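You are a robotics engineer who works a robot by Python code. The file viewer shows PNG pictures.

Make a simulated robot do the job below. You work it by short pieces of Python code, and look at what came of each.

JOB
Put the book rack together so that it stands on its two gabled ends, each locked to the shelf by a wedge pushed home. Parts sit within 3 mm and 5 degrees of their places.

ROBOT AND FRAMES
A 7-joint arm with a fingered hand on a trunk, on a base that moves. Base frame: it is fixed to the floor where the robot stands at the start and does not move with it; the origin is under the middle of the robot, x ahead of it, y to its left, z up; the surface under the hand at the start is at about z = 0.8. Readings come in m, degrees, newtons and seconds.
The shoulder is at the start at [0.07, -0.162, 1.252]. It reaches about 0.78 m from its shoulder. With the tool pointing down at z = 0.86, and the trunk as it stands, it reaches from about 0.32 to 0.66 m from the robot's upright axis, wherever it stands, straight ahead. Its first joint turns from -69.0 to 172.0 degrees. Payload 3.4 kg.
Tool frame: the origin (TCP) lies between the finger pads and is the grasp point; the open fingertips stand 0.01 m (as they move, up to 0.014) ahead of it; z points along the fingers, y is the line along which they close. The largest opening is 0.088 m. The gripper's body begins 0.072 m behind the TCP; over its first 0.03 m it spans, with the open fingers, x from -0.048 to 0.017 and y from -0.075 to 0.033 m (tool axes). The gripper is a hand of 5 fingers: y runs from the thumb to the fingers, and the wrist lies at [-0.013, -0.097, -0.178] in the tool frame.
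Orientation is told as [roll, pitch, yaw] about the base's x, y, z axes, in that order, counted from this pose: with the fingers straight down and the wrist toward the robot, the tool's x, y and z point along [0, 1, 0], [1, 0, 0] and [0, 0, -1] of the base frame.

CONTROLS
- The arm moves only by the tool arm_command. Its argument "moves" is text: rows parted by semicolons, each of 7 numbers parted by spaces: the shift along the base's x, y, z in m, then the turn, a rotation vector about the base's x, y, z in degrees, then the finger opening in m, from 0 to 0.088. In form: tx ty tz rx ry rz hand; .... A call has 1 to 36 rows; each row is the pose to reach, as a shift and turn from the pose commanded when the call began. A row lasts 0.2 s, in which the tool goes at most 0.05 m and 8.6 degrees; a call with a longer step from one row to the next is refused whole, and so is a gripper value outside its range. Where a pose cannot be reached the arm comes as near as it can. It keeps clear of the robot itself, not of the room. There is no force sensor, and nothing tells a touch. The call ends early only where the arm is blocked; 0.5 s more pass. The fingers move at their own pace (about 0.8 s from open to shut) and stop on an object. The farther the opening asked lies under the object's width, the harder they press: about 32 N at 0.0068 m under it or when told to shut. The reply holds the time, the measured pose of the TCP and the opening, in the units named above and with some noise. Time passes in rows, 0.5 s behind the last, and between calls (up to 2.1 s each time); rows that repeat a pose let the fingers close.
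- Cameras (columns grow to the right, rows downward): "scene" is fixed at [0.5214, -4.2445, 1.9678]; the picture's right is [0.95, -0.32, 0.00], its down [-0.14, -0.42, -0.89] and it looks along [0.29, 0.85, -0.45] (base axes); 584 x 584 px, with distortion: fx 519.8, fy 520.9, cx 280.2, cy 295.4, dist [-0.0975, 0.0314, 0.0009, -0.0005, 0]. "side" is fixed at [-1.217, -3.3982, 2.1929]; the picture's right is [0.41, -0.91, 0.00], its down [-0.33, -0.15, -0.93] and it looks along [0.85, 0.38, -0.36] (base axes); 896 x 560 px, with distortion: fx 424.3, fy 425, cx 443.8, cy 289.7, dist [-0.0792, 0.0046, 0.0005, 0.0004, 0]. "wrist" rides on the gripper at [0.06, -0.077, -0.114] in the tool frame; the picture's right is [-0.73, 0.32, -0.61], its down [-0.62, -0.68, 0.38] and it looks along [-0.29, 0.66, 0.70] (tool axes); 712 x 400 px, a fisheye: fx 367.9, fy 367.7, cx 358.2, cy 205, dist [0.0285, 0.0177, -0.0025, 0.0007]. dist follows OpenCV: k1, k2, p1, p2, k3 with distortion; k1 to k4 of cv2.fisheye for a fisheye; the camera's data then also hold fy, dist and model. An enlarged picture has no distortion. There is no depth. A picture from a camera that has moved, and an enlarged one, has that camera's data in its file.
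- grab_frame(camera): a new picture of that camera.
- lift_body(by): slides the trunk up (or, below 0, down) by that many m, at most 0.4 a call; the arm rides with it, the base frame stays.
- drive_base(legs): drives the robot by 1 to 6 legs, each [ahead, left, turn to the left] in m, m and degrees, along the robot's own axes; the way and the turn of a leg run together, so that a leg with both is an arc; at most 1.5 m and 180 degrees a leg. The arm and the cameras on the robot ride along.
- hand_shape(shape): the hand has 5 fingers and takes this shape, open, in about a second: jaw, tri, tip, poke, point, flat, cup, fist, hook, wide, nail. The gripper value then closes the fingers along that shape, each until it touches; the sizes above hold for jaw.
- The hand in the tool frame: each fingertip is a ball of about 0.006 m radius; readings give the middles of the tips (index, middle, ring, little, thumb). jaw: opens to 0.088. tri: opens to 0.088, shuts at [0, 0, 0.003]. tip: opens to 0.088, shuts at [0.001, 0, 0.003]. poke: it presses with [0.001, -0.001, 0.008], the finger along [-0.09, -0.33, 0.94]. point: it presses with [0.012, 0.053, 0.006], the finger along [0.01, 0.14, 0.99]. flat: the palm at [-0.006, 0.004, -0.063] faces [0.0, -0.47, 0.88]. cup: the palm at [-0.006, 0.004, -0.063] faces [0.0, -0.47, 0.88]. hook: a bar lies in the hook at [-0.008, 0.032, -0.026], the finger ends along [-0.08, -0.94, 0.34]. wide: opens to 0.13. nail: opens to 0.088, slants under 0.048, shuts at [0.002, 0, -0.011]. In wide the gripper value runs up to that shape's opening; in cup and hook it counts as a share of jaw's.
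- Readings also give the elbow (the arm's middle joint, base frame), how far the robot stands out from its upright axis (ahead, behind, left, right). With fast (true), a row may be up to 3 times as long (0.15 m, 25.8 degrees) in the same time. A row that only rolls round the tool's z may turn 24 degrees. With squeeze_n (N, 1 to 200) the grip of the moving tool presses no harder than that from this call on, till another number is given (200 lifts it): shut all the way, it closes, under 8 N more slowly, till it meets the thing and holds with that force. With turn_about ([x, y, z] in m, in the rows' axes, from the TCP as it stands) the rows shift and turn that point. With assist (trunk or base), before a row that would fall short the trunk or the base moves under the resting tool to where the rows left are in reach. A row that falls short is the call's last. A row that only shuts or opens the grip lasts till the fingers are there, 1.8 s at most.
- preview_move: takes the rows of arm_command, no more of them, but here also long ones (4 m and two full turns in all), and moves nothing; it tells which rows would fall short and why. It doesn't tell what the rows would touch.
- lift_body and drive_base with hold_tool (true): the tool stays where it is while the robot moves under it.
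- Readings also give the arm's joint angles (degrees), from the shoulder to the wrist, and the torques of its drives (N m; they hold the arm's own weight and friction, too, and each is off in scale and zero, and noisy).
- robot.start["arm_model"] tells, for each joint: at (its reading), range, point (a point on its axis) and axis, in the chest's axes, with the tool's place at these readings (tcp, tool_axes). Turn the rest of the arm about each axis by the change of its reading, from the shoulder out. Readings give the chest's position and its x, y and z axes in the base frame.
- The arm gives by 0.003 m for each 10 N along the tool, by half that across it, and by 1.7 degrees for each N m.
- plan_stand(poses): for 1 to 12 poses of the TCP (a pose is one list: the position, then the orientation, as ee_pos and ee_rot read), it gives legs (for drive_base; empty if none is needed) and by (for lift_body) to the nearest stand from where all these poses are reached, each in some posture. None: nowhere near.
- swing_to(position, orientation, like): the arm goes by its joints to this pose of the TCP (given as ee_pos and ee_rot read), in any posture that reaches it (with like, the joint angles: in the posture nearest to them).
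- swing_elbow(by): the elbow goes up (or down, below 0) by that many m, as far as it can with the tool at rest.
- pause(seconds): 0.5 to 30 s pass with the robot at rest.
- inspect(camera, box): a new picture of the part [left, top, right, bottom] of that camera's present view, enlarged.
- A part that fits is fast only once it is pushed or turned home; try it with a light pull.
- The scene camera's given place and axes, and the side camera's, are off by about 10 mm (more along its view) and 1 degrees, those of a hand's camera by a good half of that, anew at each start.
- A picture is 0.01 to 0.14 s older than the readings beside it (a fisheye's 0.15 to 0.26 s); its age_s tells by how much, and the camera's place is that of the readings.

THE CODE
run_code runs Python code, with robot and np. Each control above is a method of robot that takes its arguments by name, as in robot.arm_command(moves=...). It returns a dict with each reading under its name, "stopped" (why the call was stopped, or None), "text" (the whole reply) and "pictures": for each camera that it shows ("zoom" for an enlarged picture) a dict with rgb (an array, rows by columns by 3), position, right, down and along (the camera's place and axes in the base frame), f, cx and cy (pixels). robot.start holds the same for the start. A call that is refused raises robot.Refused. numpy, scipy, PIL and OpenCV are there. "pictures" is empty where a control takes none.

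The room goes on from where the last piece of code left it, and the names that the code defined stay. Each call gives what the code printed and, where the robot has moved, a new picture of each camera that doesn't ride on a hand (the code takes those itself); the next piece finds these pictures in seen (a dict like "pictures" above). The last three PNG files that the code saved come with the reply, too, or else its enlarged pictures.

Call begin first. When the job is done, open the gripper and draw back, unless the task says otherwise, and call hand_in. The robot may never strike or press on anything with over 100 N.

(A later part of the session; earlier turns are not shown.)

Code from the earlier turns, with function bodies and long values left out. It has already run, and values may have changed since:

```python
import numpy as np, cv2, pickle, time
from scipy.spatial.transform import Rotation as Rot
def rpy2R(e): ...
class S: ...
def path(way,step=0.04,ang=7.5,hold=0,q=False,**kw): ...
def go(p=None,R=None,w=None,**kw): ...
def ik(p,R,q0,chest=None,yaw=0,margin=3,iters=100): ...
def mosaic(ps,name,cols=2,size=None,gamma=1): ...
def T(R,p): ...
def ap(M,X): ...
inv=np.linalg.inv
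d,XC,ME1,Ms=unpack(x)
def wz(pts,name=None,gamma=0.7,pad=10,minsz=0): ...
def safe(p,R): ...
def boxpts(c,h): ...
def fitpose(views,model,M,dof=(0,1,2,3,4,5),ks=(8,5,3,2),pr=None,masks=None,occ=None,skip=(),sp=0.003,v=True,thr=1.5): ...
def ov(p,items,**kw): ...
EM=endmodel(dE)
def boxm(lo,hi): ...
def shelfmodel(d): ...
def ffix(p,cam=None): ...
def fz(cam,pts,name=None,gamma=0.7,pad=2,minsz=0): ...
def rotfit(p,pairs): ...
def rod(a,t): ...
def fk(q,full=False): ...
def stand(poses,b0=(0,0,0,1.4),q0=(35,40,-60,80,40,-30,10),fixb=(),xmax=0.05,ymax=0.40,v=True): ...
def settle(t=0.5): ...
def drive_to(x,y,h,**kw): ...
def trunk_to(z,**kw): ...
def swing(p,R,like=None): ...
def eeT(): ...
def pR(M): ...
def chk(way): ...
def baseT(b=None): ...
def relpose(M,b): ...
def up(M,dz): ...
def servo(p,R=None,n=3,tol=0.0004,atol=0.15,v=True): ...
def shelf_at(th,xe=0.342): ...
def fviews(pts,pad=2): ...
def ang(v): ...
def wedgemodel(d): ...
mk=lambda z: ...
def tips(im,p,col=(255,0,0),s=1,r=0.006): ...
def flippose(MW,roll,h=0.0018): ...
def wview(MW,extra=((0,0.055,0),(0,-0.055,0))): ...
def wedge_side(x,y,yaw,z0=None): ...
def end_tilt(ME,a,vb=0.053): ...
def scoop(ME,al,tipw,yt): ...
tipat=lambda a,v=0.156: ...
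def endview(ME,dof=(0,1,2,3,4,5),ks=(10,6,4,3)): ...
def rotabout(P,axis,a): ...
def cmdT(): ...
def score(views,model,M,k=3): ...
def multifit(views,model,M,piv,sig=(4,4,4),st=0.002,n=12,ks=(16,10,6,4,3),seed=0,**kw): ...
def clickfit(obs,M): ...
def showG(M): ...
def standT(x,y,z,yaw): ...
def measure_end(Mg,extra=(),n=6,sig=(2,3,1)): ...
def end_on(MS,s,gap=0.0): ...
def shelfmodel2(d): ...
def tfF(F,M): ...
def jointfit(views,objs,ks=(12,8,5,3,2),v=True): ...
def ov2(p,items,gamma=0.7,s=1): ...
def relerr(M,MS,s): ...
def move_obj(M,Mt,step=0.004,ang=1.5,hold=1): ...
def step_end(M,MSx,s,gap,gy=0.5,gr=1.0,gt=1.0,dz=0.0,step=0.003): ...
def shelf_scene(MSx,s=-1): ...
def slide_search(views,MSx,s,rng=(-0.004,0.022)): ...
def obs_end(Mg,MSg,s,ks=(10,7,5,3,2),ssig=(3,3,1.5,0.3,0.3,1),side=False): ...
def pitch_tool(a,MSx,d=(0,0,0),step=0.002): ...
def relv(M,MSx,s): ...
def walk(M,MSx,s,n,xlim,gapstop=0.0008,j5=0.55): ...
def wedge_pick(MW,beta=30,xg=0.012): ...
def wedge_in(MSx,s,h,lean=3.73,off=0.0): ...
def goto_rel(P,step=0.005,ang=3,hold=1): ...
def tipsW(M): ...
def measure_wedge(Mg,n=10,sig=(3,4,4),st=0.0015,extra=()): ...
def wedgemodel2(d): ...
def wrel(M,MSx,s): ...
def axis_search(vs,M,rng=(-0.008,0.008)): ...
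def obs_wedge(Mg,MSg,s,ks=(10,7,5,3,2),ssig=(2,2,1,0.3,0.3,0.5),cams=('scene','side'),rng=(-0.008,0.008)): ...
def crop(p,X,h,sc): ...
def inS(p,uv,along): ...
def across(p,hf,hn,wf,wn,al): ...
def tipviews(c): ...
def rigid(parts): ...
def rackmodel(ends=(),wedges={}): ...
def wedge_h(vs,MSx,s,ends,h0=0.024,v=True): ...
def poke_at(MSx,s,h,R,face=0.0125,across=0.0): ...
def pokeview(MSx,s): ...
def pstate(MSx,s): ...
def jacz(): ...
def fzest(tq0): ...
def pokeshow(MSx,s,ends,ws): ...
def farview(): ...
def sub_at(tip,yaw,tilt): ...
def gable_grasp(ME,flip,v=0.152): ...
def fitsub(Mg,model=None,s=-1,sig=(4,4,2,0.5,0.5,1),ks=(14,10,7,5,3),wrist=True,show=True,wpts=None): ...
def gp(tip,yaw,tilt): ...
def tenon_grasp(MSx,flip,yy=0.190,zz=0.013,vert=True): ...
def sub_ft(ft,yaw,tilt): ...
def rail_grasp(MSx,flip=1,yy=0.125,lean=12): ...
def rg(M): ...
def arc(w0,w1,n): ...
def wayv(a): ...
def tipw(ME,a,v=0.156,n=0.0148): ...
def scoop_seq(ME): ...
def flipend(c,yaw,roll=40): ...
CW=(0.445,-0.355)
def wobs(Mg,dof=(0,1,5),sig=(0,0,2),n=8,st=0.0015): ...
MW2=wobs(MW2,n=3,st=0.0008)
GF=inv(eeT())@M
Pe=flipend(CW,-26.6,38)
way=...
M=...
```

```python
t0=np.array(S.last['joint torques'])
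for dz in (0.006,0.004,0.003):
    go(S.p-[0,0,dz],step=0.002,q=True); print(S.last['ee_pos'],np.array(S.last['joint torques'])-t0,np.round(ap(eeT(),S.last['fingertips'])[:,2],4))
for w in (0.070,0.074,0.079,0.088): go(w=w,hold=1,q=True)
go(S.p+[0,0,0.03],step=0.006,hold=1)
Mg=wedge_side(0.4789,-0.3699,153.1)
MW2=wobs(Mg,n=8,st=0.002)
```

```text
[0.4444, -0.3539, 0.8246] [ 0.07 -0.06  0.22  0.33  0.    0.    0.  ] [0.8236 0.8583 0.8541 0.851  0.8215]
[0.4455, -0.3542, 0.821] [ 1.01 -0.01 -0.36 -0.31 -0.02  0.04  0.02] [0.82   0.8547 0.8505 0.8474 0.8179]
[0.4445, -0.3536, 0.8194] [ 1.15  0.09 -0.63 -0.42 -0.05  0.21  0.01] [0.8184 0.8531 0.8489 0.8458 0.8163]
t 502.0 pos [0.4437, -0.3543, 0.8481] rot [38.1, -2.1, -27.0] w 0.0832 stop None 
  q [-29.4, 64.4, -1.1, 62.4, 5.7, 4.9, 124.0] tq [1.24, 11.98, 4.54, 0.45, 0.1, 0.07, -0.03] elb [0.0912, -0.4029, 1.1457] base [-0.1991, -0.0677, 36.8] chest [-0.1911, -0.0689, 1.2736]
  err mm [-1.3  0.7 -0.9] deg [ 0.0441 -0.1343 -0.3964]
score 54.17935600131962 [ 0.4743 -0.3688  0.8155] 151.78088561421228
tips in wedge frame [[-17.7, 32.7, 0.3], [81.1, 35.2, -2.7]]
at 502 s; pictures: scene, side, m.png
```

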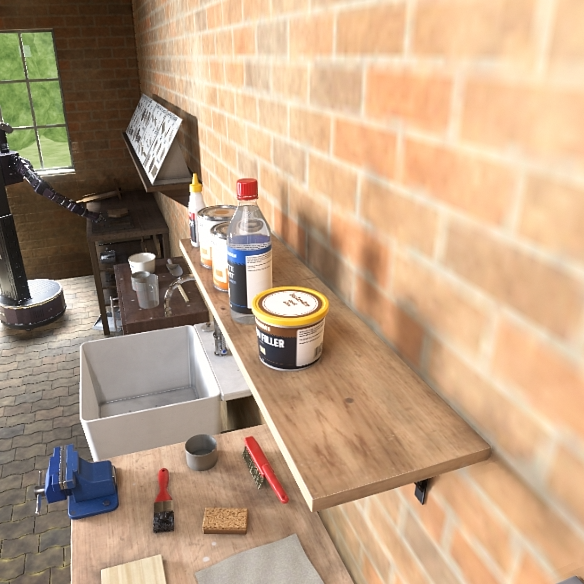

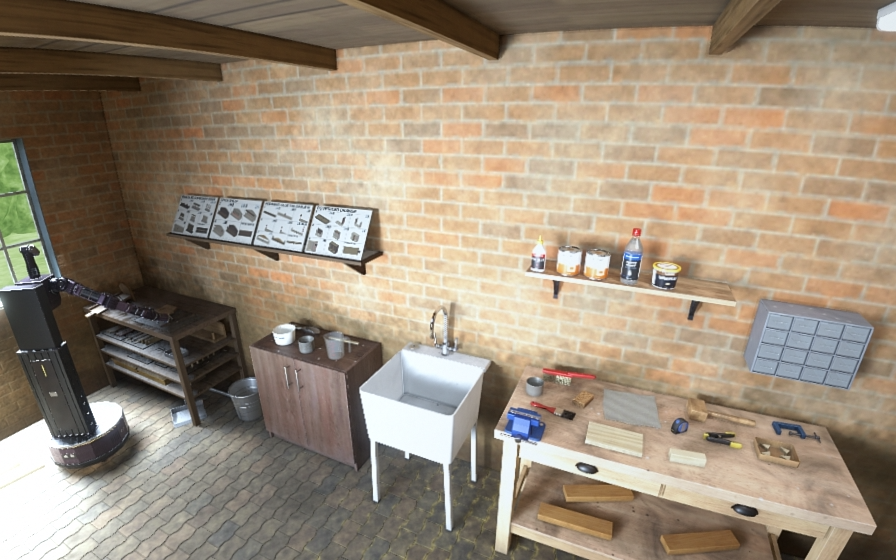

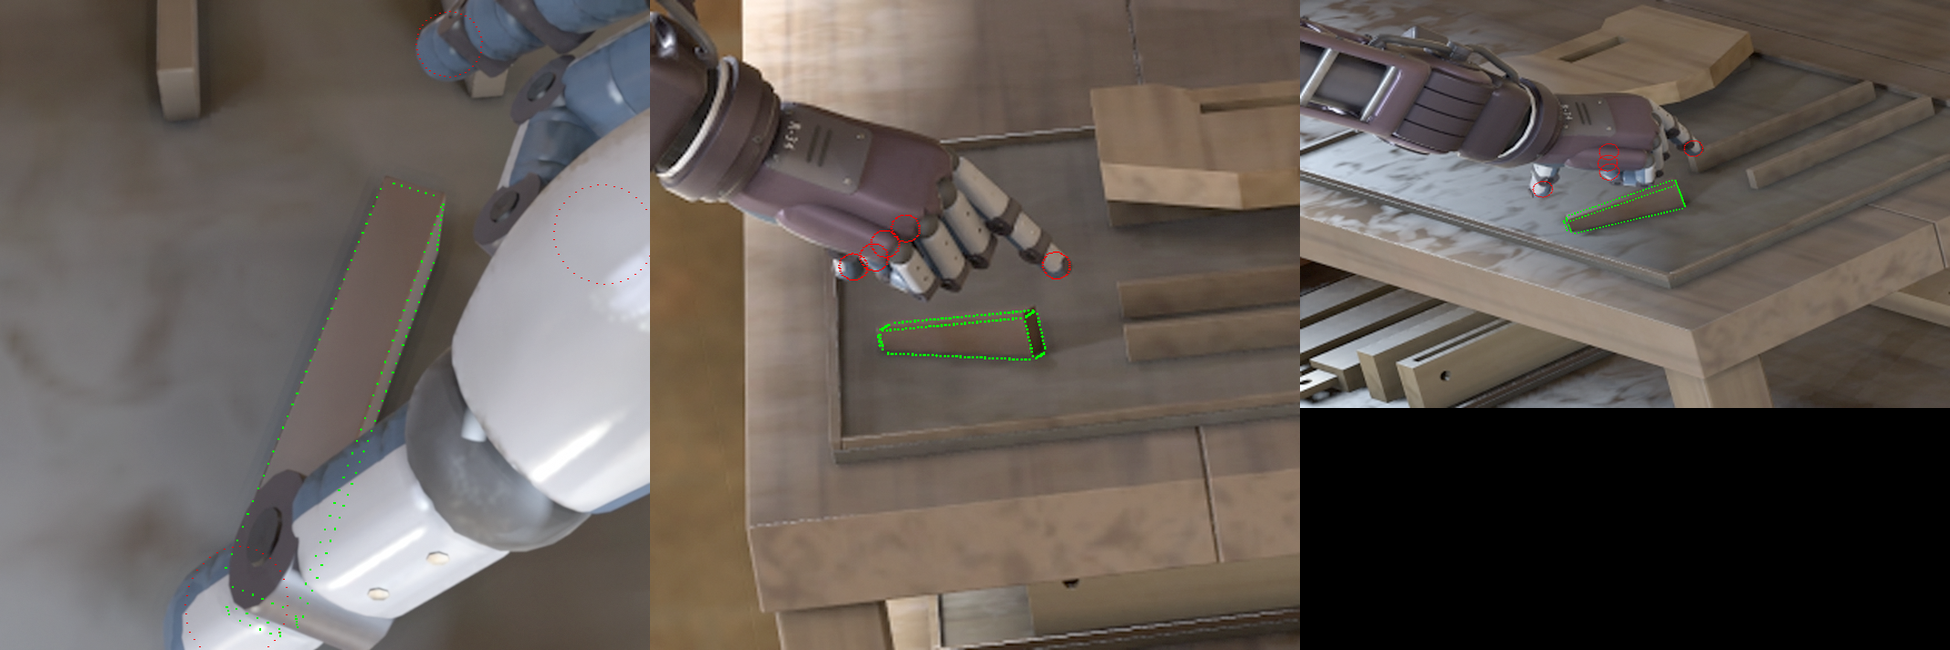

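```python
go(S.p+[-0.03,0,0.13],rpy2R([10,0,-35]),step=0.025,ang=5,q=True); print(S.last['joint angles'])
seq=scoop_seq(ME1); Gs=inv(end_tilt(ME1,30))@seq[2]
def hang(p,pitch,yaw): return T(rpy2R([0,pitch,yaw]),p)
P65=end_tilt(ME1,62)@Gs; print(P65[:3,3])
seq2=seq[:4]+[P65,hang(P65[:3,3]+[-0.01,0,0.045],22,-75),hang([0.55,-0.08,1.02],0,-40),hang([0.5,-0.05,1.02],0,0)]
poses=[pR(P) for P in seq2]
for b0,q0 in [((0.03,-0.15,40,1.38),(10,50,-22,50,90,-55,85)),((0.045,-0.228,58,1.42),(-14,45,12,60,88,-49,84))]:
    b,Q=stand(poses,b0,q0,fixb=(0,))
```

```text
[-63.8, 68.0, 50.7, 101.0, 41.8, -57.5, 83.2]
[ 0.5911 -0.1184  0.9501]
base [ 0.03   0.059 32.826  1.256] cost 13.77 margin [ 24.  24. 121.   1.  49.  13.  33.]
[[  3.  69. -23.  41. 115. -68.  69.]
 [ -4.  69. -14.  53. 108. -66.  79.]
 [-20.  74.   3.  65. 108. -67.  87.]
 [-35.  88.  11.  89.  92. -65. 120.]
 [-42. 109.   4.  96.  95. -57. 137.]
 [-27. 109.  -3. 104.  88. -66. 129.]
 [-29. 123.  -5. 129.  57. -67. 139.]
 [-10. 117. -26. 143.  30. -55. 118.]]
base [ 0.045  0.095 27.059  1.192] cost 12.8 margin [ 37.  18. 104.  -1.  36.  13.  43.]
[[ 15.  81. -43.  52. 125. -68.  71.]
 [  8.  82. -36.  62. 122. -64.  79.]
 [ -5.  91. -25.  70. 128. -63.  82.]
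 [-21. 111. -15.  92. 116. -53. 111.]
 [-29. 120.  -6.  99. 107. -56. 129.]
 [-18. 118.  -6. 105.  97. -67. 121.]
 [-16. 129.  -8. 131.  67. -65. 128.]
 [  5. 126. -28. 145.  47. -47. 104.]]
at 504 s; pictures: scene, side
```

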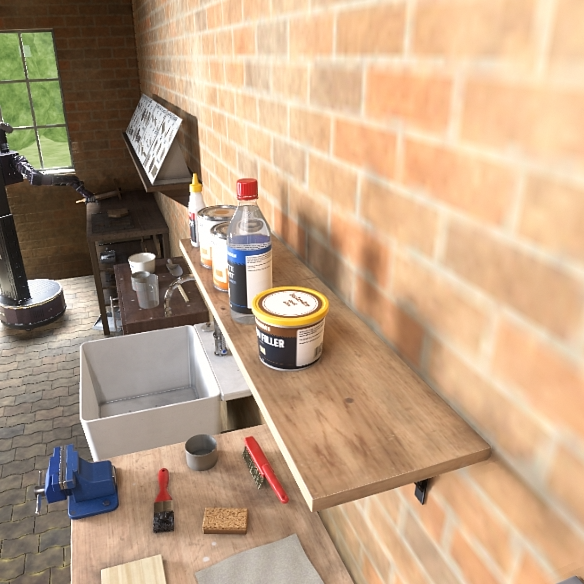

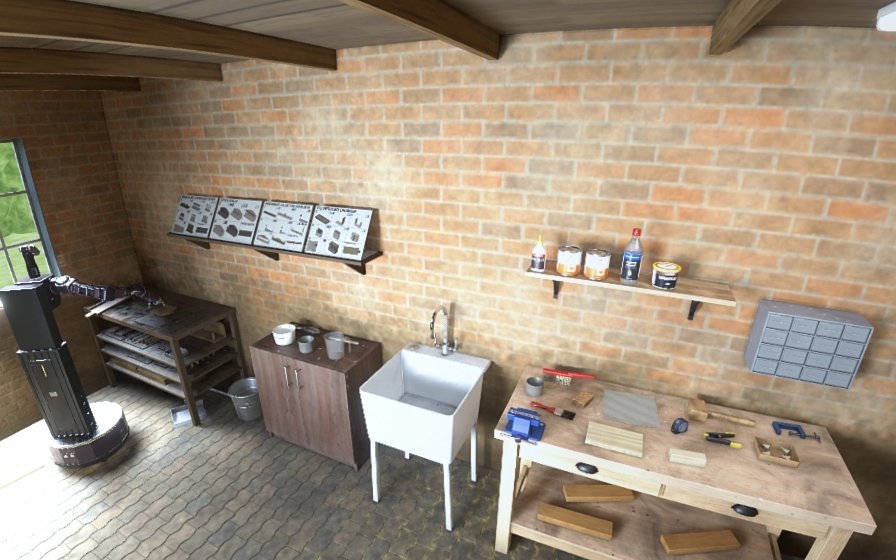

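```python
seq2=seq[:4]+[P65,hang(P65[:3,3]+[0.0,0,0.045],22,-75),hang([0.59,-0.09,1.01],0,-40),hang([0.58,-0.06,1.01],0,0),hang([0.52,0.05,1.01],0,45)]
poses=[pR(P) for P in seq2]
for b0,q0,fx in [((0.03,-0.02,36,1.33),(10,50,-22,50,90,-55,85),(0,3)),((0.03,-0.08,42,1.36),(10,50,-22,50,90,-55,85),(0,1,3))]:
    b,Q=stand(poses,b0,q0,fixb=fx)
    for q in Q[[0,4,7]]:
        pp,RR,pts,_=fk(q,True); print('   elbow',np.round(ap(baseT(b),pts[3]),2),'wrist',np.round(ap(baseT(b),pts[5]),2))
```

```text
base [ 0.03   0.008 42.586  1.33 ] cost 15.62 margin [38. 54. 58. 17. 52. -4. 28.]
[[ -4.  59. -11.  28. 112. -64.  62.]
 [-10.  59.  -8.  42. 109. -59.  72.]
 [-28.  67.   3.  61. 111. -57.  84.]
 [-22.  91. -24.  86.  99. -43. 124.]
 [  3.  85. -35.  94.  76. -66. 144.]
 [ 22.  90. -49. 101.  72. -73. 134.]
 [ 39.  86. -67. 117.  41. -85. 124.]
 [ 46.  93. -81. 122.  29. -59. 100.]
 [ 56.  86. -89. 127.  30. -43.  66.]]
   elbow [ 0.38 -0.24  1.16] wrist [ 0.58 -0.33  1.02]
   elbow [ 0.42 -0.27  1.29] wrist [ 0.58 -0.12  1.15]
   elbow [ 0.41 -0.28  1.33] wrist [ 0.48 -0.07  1.19]
base [ 0.03  -0.08  54.085  1.36 ] cost 16.14 margin [27. 55. 63. 21. 60. -7. 19.]
[[-22.  52.  10.  40. 104. -57.  72.]
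 [-23.  50.  11.  49.  98. -55.  82.]
 [-34.  51.  24.  67.  91. -60.  95.]
 [-39.  63.  19.  89.  71. -66. 133.]
 [-23.  80. -10.  94.  72. -66. 153.]
 [ -3.  92. -34. 101.  74. -66. 147.]
 [ 21.  84. -54. 114.  41. -88. 134.]
 [ 31.  91. -71. 120.  25. -64. 113.]
 [ 47.  83. -84. 123.  22. -48.  80.]]
   elbow [ 0.37 -0.3   1.18] wrist [ 0.58 -0.33  1.02]
   elbow [ 0.45 -0.29  1.3 ] wrist [ 0.58 -0.12  1.15]
   elbow [ 0.46 -0.28  1.34] wrist [ 0.48 -0.07  1.19]
at 504 s; pictures: none, as the robot has not moved
```

```python
trunk_to(1.35)
go(S.p+[-0.10,0.03,0.03],q=True); print(S.p,S.bad)
drive_to(0.025,0.0,42)
r=robot.hand_shape(shape='tri'); S.last=r; S.w=0.088
Pq=seq[0].copy(); Pq[:3,3]+=[-0.01,-0.02,0.11]
q,e,_p=ik(*pR(Pq),[-4,59,-11,40,112,-64,62]); print(q,e)
swing(*pR(Pq),like=q)
```

```text
[ 0.3154 -0.3245  1.0845] False
t 510.4 pos [0.5578, -0.2064, 1.0861] rot [10.2, -0.1, -29.7] w 0.0832 stop None 
  q [-59.2, 48.7, 57.9, 129.1, 36.0, -77.8, 79.2] tq [-1.08, 5.48, 4.98, 1.61, -0.41, 0.19, -0.03] elb [0.2442, -0.3565, 1.2397] base [0.0326, 0.0044, 42.1] chest [0.0319, 0.0006, 1.3491]
[-52.5199  74.0787  15.3038  60.8761 129.4308 -55.5802  73.1369] 2.615176769131411e-06
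t 514.1 pos [0.58, -0.2449, 0.9517] rot [-0.1, 60.1, -90.4] w 0.0861 stop None 
  q [-51.5, 71.9, 18.1, 62.0, 124.3, -56.7, 75.6] tq [0.57, 8.59, 3.8, -0.74, 0.17, -0.03, -0.01] elb [0.3515, -0.3271, 1.2763] base [0.0326, 0.0044, 42.1] chest [0.0336, -0.0003, 1.3514]
at 514 s; pictures: scene, side
```

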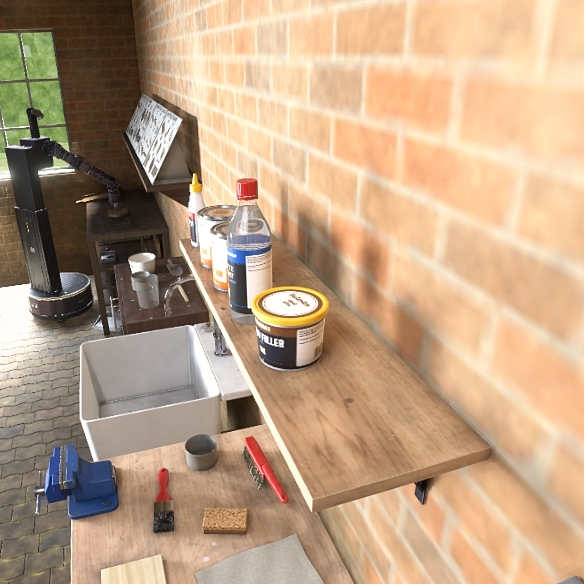

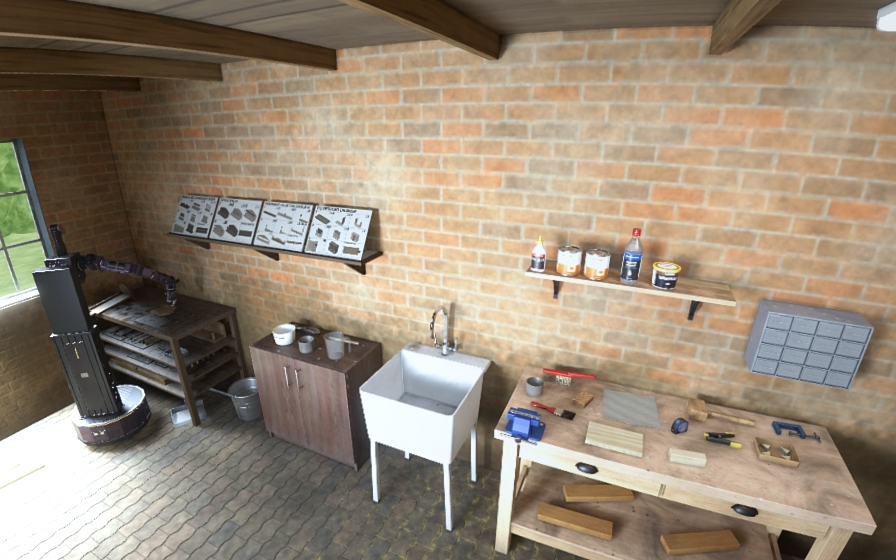

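```python
seq2=seq[:4]+[P65,hang(P65[:3,3]+[0.0,0,0.045],22,-75),hang([0.59,-0.09,1.01],14,-40),hang([0.58,-0.06,1.01],0,0),hang([0.52,0.05,1.01],0,45)]
ok=chk([pR(P) for P in seq2])
go(*pR(up(seq[0],0.025)),w=0.046,step=0.02,hold=1)
def eobs(Mg,dof=(0,1,2,3,4,5),ks=(12,8,5,3),fixed=False):
    z=wz(ap(Mg,boxpts((0,0.11,0),(0.075,0.068,0.012))),pad=14)
    c=ap(Mg,[0,0.13,0]); a=fz('scene',boxpts(c,(0.08,0.08,0.06))); b=fz('side',boxpts(c,(0.08,0.12,0.06)))
    M=fitpose([z]+([a,b] if fixed else []),EM,Mg,dof=dof,ks=ks); print(M[:3,3],np.round(np.degrees(Rot.from_matrix(M[:3,:3]@Mg[:3,:3].T).as_rotvec()),2))
    print('tips in end',np.round(ap(inv(M)@eeT(),S.last['fingertips'])*1000,1)[[0,1,4]].tolist()); ims=[]
    for v in (z,a,b):
        im=ov2(v,[(M,EM)]); tips(im,v); ims.append(im)
    mosaic(ims,'m',cols=3,size=650); return M
Me=eobs(ME1,dof=(0,1,2,5))
```

```text
every row is in reach
t 516.5 pos [0.5905, -0.228, 0.8674] rot [-0.1, 60.1, -90.4] w 0.0461 stop None 
  q [-11.5, 61.6, -10.0, 39.2, 114.4, -60.7, 67.6] tq [1.56, 13.9, 3.03, -0.04, 0.34, -0.13, 0.04] elb [0.37, -0.273, 1.194] base [0.0326, 0.0044, 42.1] chest [0.0337, -0.0005, 1.3466]
  err mm [ 0.0247 -1.4335  0.1448] deg [0.1003 0.0493 0.0374]
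fit n 312 med 0.36 d mm/deg [-1.27 -0.16  0.89  0.18]
[ 0.5883 -0.0486  0.833 ] [0.   0.   0.18]
tips in end [[11.1, 191.0, -7.9], [-4.1, 190.0, -7.5], [3.4, 162.7, -59.3]]
at 516 s; pictures: scene, side, m.png
```

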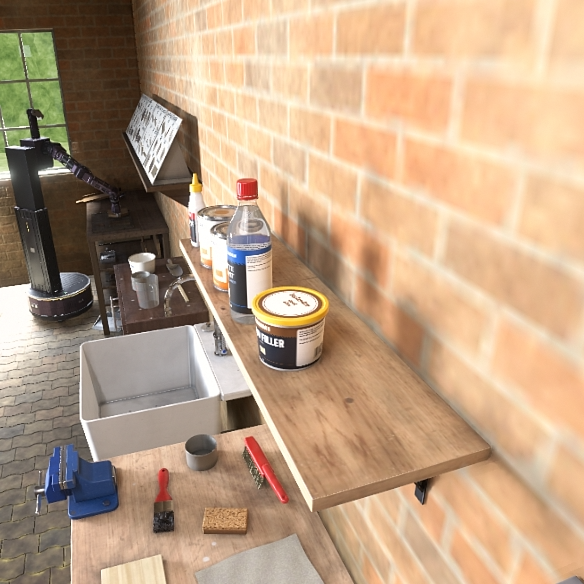

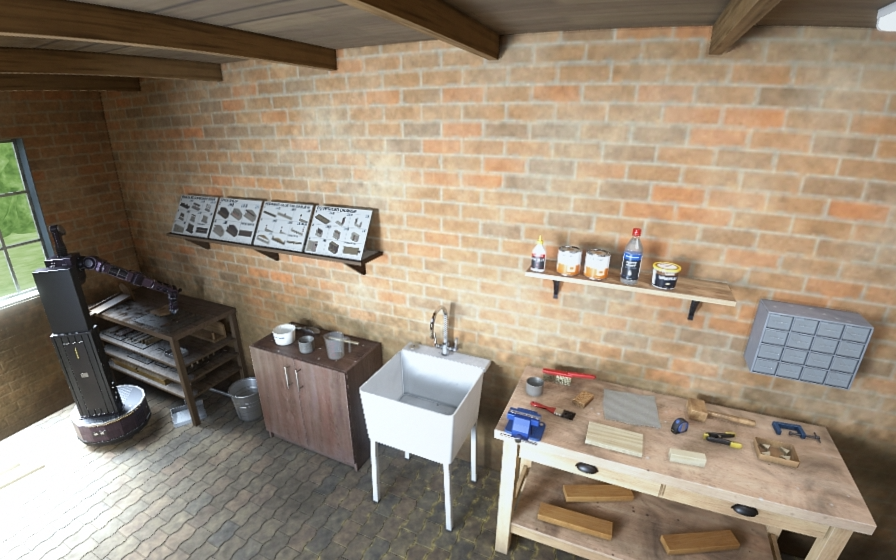

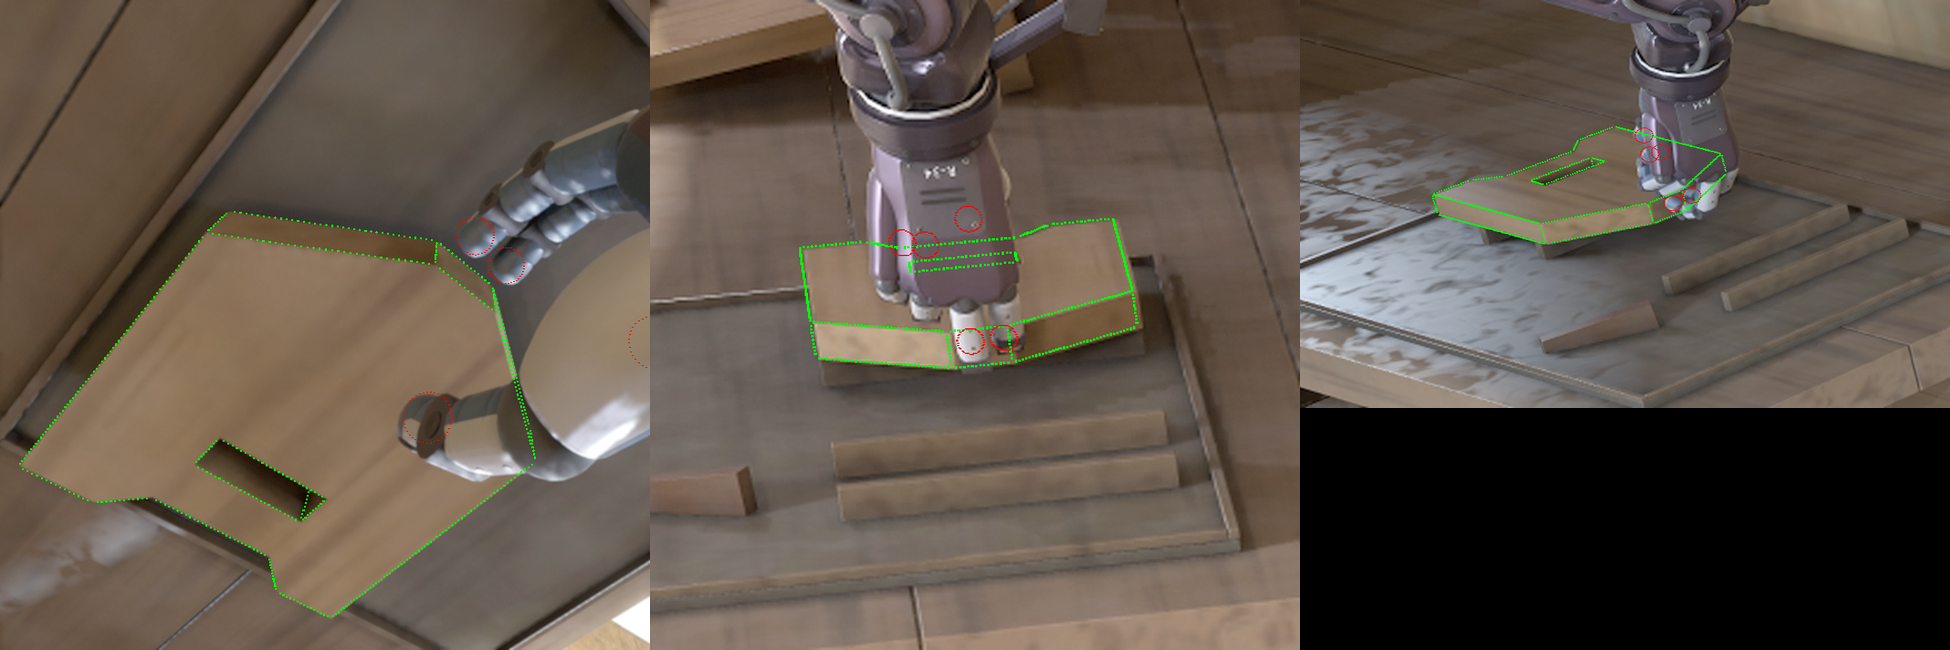

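```python
t0=np.array(S.last['joint torques'])
go(S.p+[-0.0034,0,-0.016],step=0.005,q=True); print(np.array(S.last['joint torques'])-t0)
go(S.p+[0,0,-0.007],step=0.002,hold=1); print(np.array(S.last['joint torques'])-t0)
Me=eobs(Me,dof=(0,1,2,5))
```

```text
[ 1.08 -0.93 -0.62 -0.59 -0.12 -0.1  -0.1 ]
t 518.9 pos [0.5865, -0.2291, 0.8433] rot [-0.1, 60.3, -90.3] w 0.0461 stop None 
  q [-1.7, 56.8, -12.7, 26.5, 111.0, -63.3, 60.4] tq [2.71, 12.82, 1.69, -0.28, 0.17, -0.11, 0.02] elb [0.3811, -0.2447, 1.1722] base [0.0326, 0.0044, 42.1] chest [0.0338, -0.0002, 1.3467]
  err mm [-0.5753 -2.5335 -0.9552] deg [0.3003 0.0481 0.1375]
[ 1.15 -1.08 -1.34 -0.24 -0.17  0.02 -0.02]
fit n 302 med 0.31 d mm/deg [ 0.78  0.48 -1.89  0.1 ]
[ 0.5891 -0.0481  0.8311] [0.  0.  0.1]
tips in end [[6.0, 192.5, 14.3], [-9.2, 191.5, 14.8], [-1.7, 164.4, -37.1]]
at 519 s; pictures: scene, side, m.png
```

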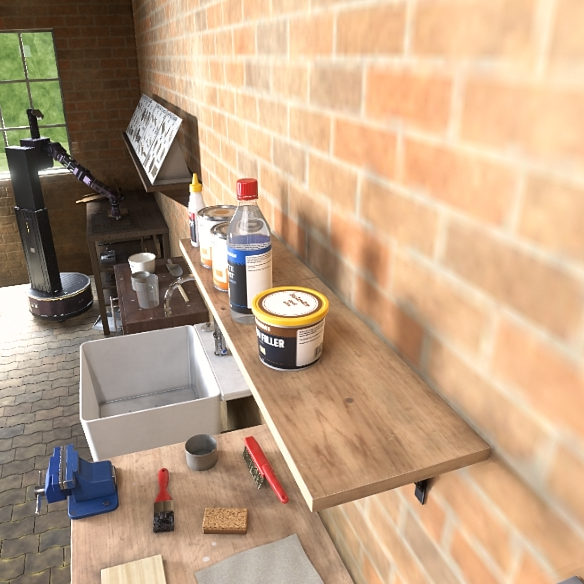

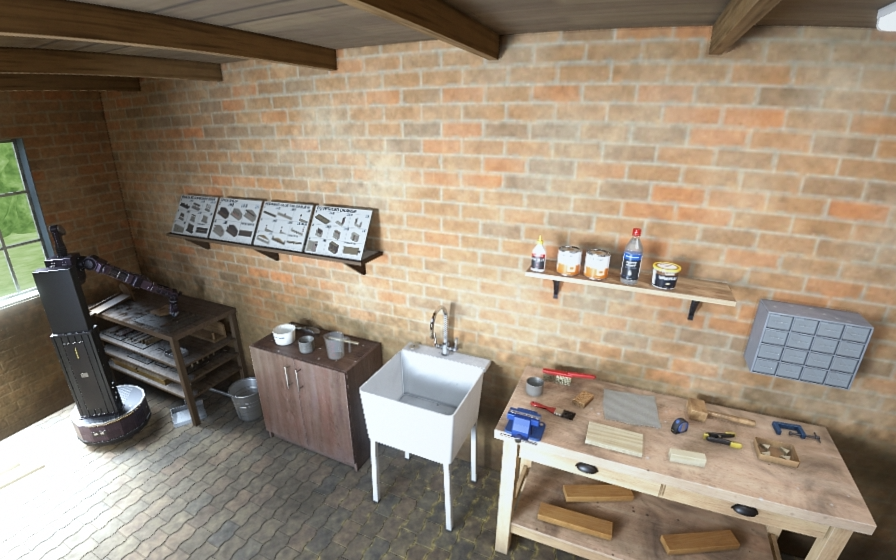

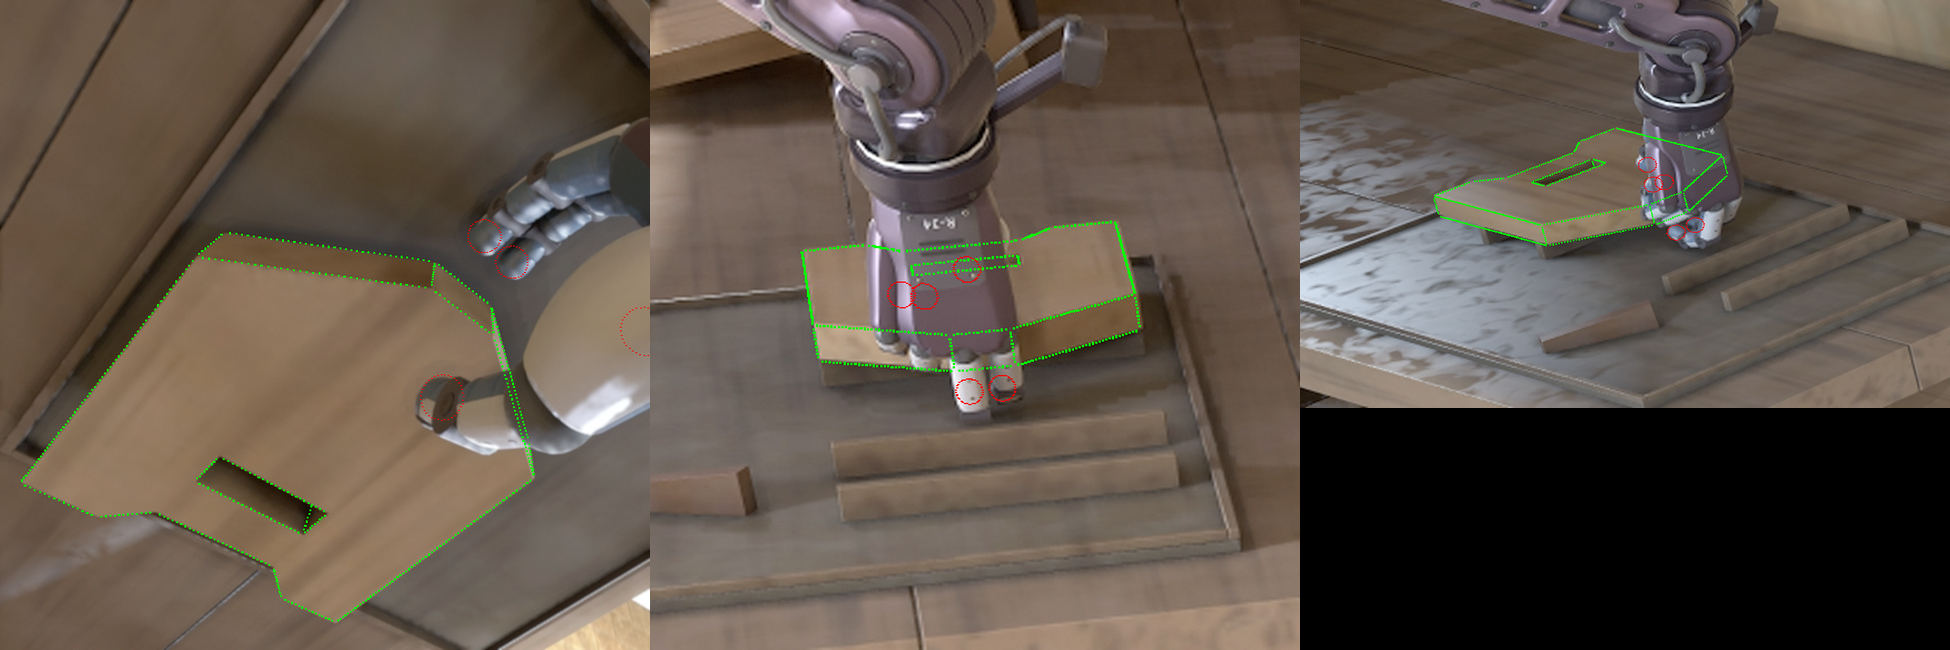

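```python
go(S.p+[0.0012,0.006,-0.0025],step=0.002,q=True); print(np.array(S.last['joint torques'])-t0)
Me=eobs(Me,dof=(0,1,2,5))
tn=ap(inv(Me)@eeT(),S.last['fingertips'])[:2]; dz=float(np.clip(tn[:,2].mean()-0.0168,-0.002,0.002)); print('dz',dz)
go(S.p+[0,0.002,dz],step=0.002,q=True)
go(S.p+[0,0.014,0],step=0.003,hold=1); print(np.array(S.last['joint torques'])-t0)
Me=eobs(Me,dof=(0,1,2,5))
```

```text
[ 0.27 -2.06 -0.91  0.45 -0.09 -0.03  0.02]
fit n 306 med 0.47 d mm/deg [ 0.36 -0.44  0.78 -0.21]
[ 0.5894 -0.0486  0.8319] [ 0.    0.   -0.21]
tips in end [[8.4, 188.4, 15.7], [-6.9, 187.4, 14.3], [0.4, 158.6, -34.8]]
dz -0.0018191912056416543
t 522.1 pos [0.5869, -0.2095, 0.8423] rot [0.1, 59.4, -90.2] w 0.0459 stop None 
  q [-5.7, 57.8, -12.8, 36.1, 110.0, -59.1, 68.0] tq [1.4, 9.11, 1.57, 0.93, 0.31, -0.18, 0.02] elb [0.3739, -0.251, 1.1758] base [0.0326, 0.0044, 42.1] chest [0.0324, -0.0, 1.3474]
  err mm [-1.3753 -4.9335  2.3639] deg [-0.6002 -0.0476  0.0645]
[-0.16 -4.79 -1.46  0.97 -0.03 -0.05 -0.02]
fit n 282 med 0.37 d mm/deg [-1.58  3.16  0.04  0.16]
[ 0.5879 -0.0454  0.832 ] [0.   0.   0.16]
tips in end [[7.8, 176.0, 15.9], [-7.0, 175.9, 17.4], [-0.3, 145.9, -34.3]]
at 522 s; pictures: scene, side, m.png
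```

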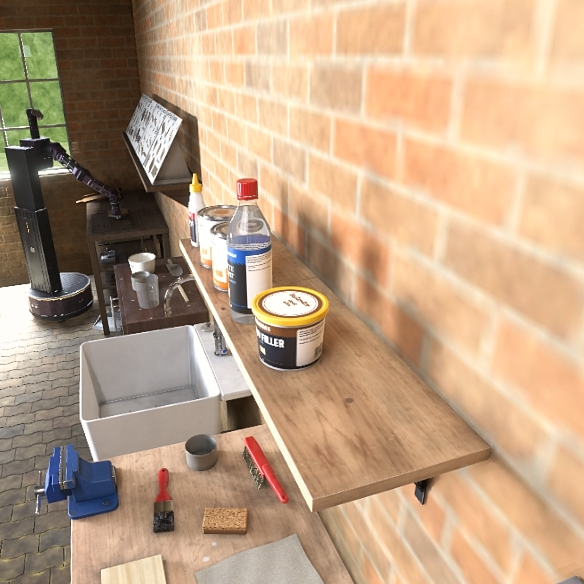

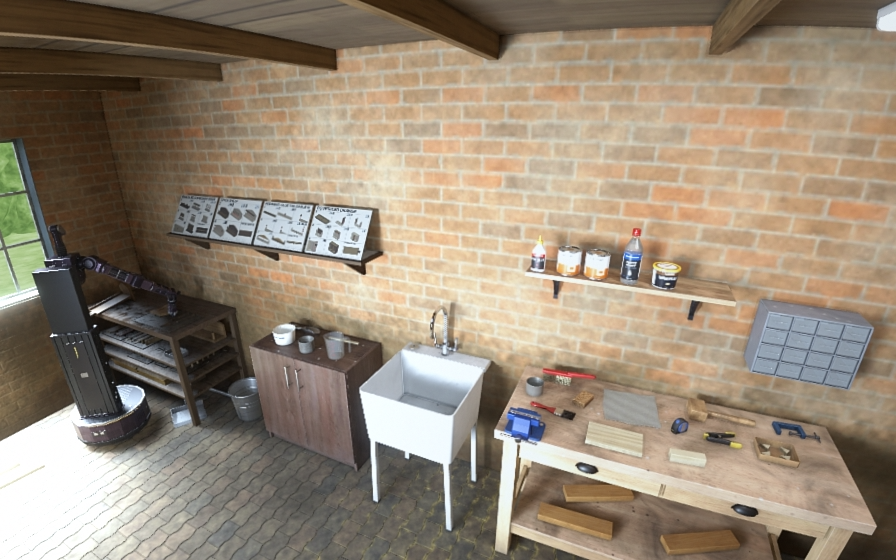

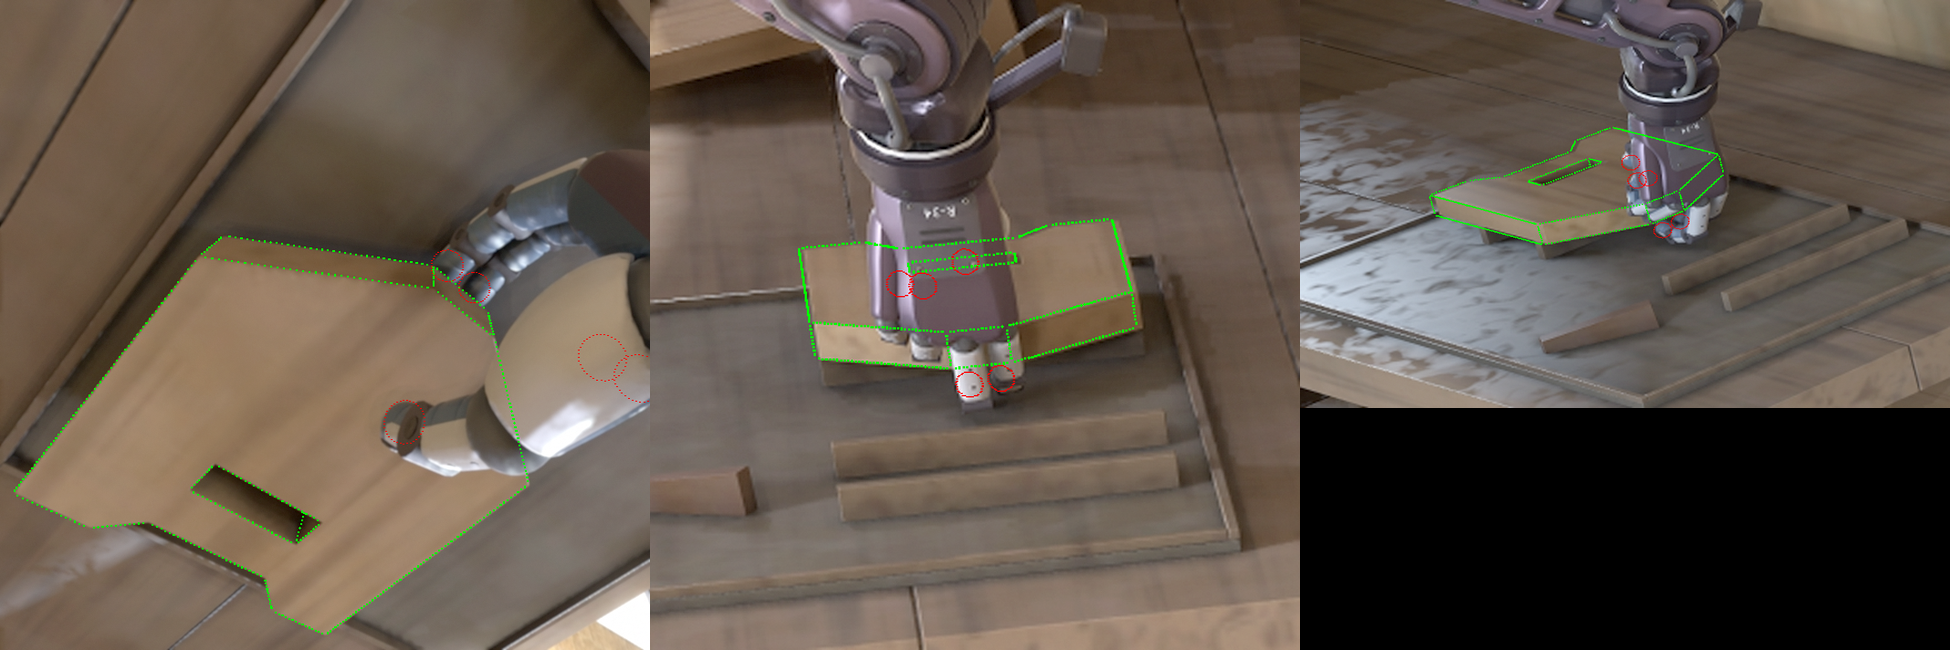

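```python
go(S.p+[0,0.004,0.001],step=0.002,q=True)
go(S.p+[0,0.008,0.001],step=0.003,q=True); print(np.array(S.last['joint torques'])-t0)
Me=eobs(Me,dof=(0,1,2,5))
tv=ap(inv(Me)@eeT(),S.last['fingertips'])[:2,1].mean(); print(tv)
go(S.p+[0,min(tv-0.155,0.011),0.0005],step=0.003,hold=1); print(np.array(S.last['joint torques'])-t0)
Me=eobs(Me)
```

```text
[ 0.21 -2.25 -0.09  0.84  0.08 -0.14 -0.11]
fit n 276 med 0.56 d mm/deg [0.86 2.64 0.33 0.36]
[ 0.5887 -0.0428  0.8323] [0.   0.   0.36]
tips in end [[6.8, 164.3, 14.8], [-7.9, 165.1, 14.5], [-0.6, 135.2, -35.5]]
0.16469145494264614
t 525.8 pos [0.5874, -0.1852, 0.8435] rot [-0.1, 60.0, -90.5] w 0.0458 stop None 
  q [-8.8, 58.6, -12.9, 44.3, 109.5, -55.8, 74.3] tq [2.57, 12.01, 3.57, 0.18, 0.39, -0.2, -0.07] elb [0.3665, -0.2621, 1.179] base [0.0326, 0.0044, 42.1] chest [0.034, -0.0005, 1.3469]
  err mm [-0.8753 -2.3249  1.0639] deg [ 0.0004  0.05   -0.0626]
[ 1.01 -1.89  0.54  0.22  0.05 -0.07 -0.11]
fit n 275 med 0.13 d mm/deg [ 0.1   0.59 -2.33 -2.41  0.32 -0.33]
[ 0.5888 -0.0422  0.83  ] [-2.41  0.32 -0.33]
tips in end [[5.4, 154.9, 19.9], [-9.4, 153.9, 19.0], [-1.0, 126.5, -32.4]]
at 526 s; pictures: scene, side, m.png
```

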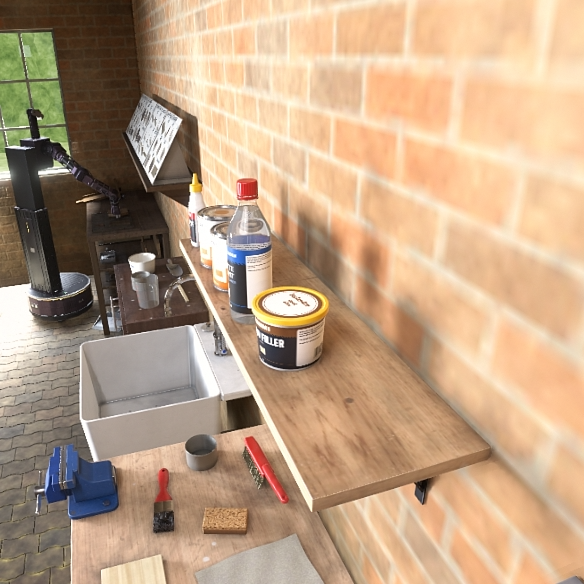

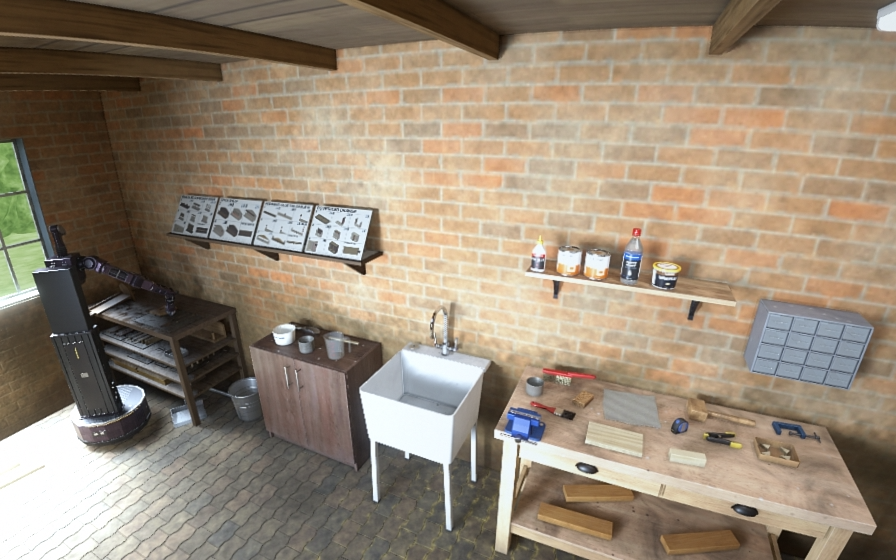

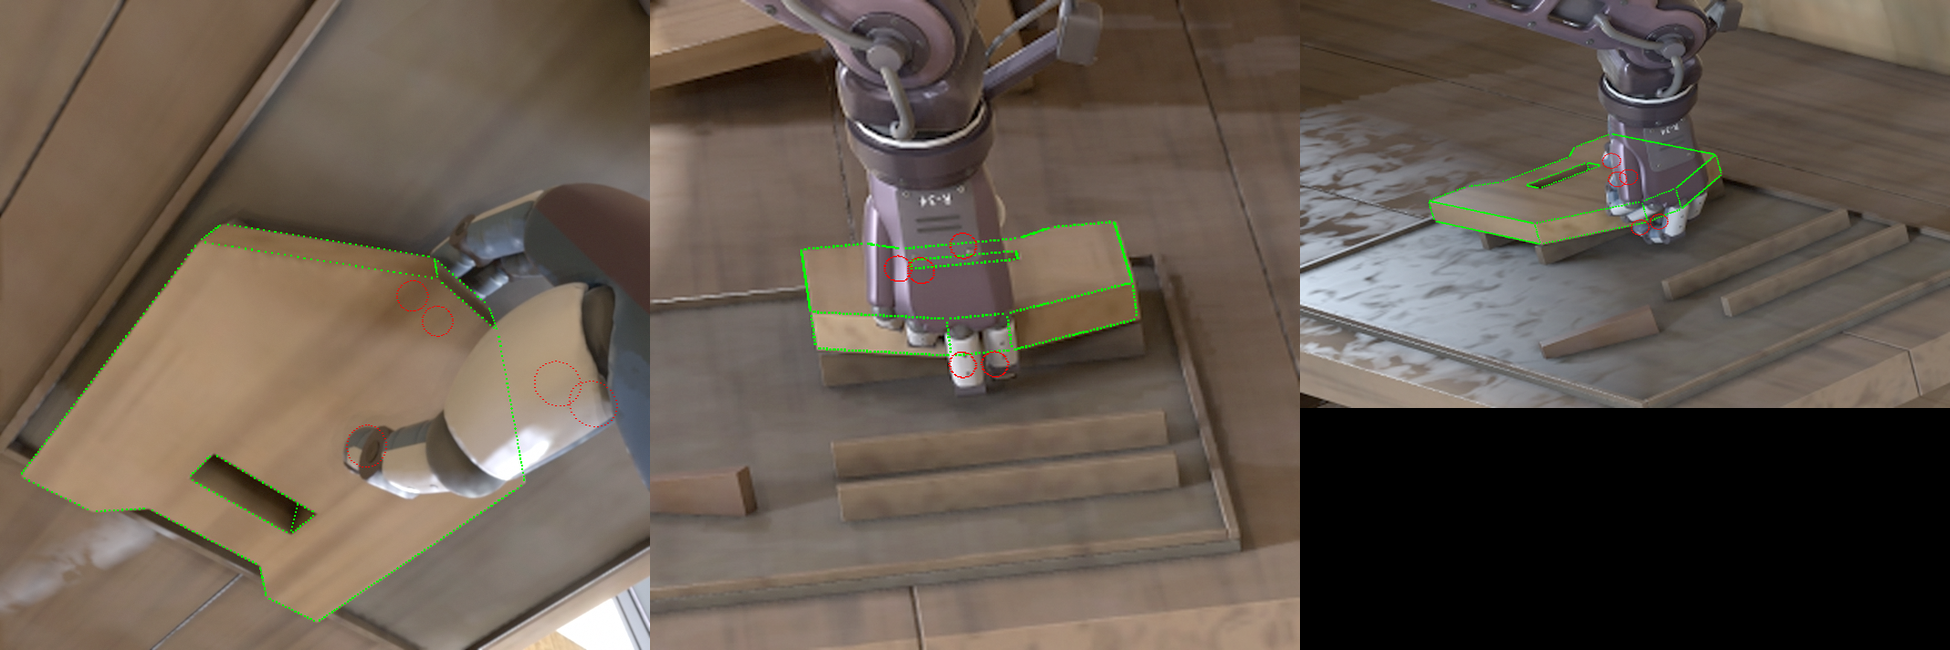

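```python
ME1b=ME1.copy(); ME1b[:3,3]=[0.5888,-0.0425,0.8321]; VB=0.054
def tw(a,n): return ap(end_tilt(ME1b,a,VB),[0,0.1545,n])
p0=S.p.copy(); base=tw(2.4,0.0195)
way=[(p0+tw(a,n)-base+[0.001*min(1,a/10),0,0],None,None) for a,n in [(5,0.019),(8,0.018),(12,0.017),(16,0.016),(20,0.0155),(24,0.015),(28,0.015)]]
path(way,step=0.006,hold=1)
Me=eobs(end_tilt(ME1b,28,VB),ks=(20,14,8,5,3),fixed=True); print('tilt',np.degrees(np.arcsin(Me[2,1])),'feet',ap(Me,[[0.075,0,0.009],[-0.075,0,0.009]]))
```

```text
t 529.0 pos [0.5904, -0.172, 0.8988] rot [0.0, 60.1, -90.5] w 0.0458 stop None 
  q [-25.4, 68.9, -5.8, 64.3, 114.1, -50.5, 86.4] tq [2.06, 12.74, 4.22, 0.49, 0.41, -0.02, -0.01] elb [0.3696, -0.2975, 1.2346] base [0.0326, 0.0044, 42.1] chest [0.0342, -0.0005, 1.3469]
  err mm [ 1.0473 -1.7608  0.546 ] deg [ 0.1    -0.0007 -0.1492]
fit n 933 med 0.44 d mm/deg [0.94 2.85 2.04 0.93 0.09 0.98]
[ 0.5897 -0.0384  0.8154] [0.93 0.09 0.98]
tips in end [[6.1, 155.0, 14.7], [-7.8, 155.4, 15.7], [-0.3, 152.0, -43.2]]
tilt 27.066793743336863 feet [[ 0.6648 -0.0417  0.8073]
 [ 0.5148 -0.0433  0.8075]]
at 529 s; pictures: scene, side, m.png
```

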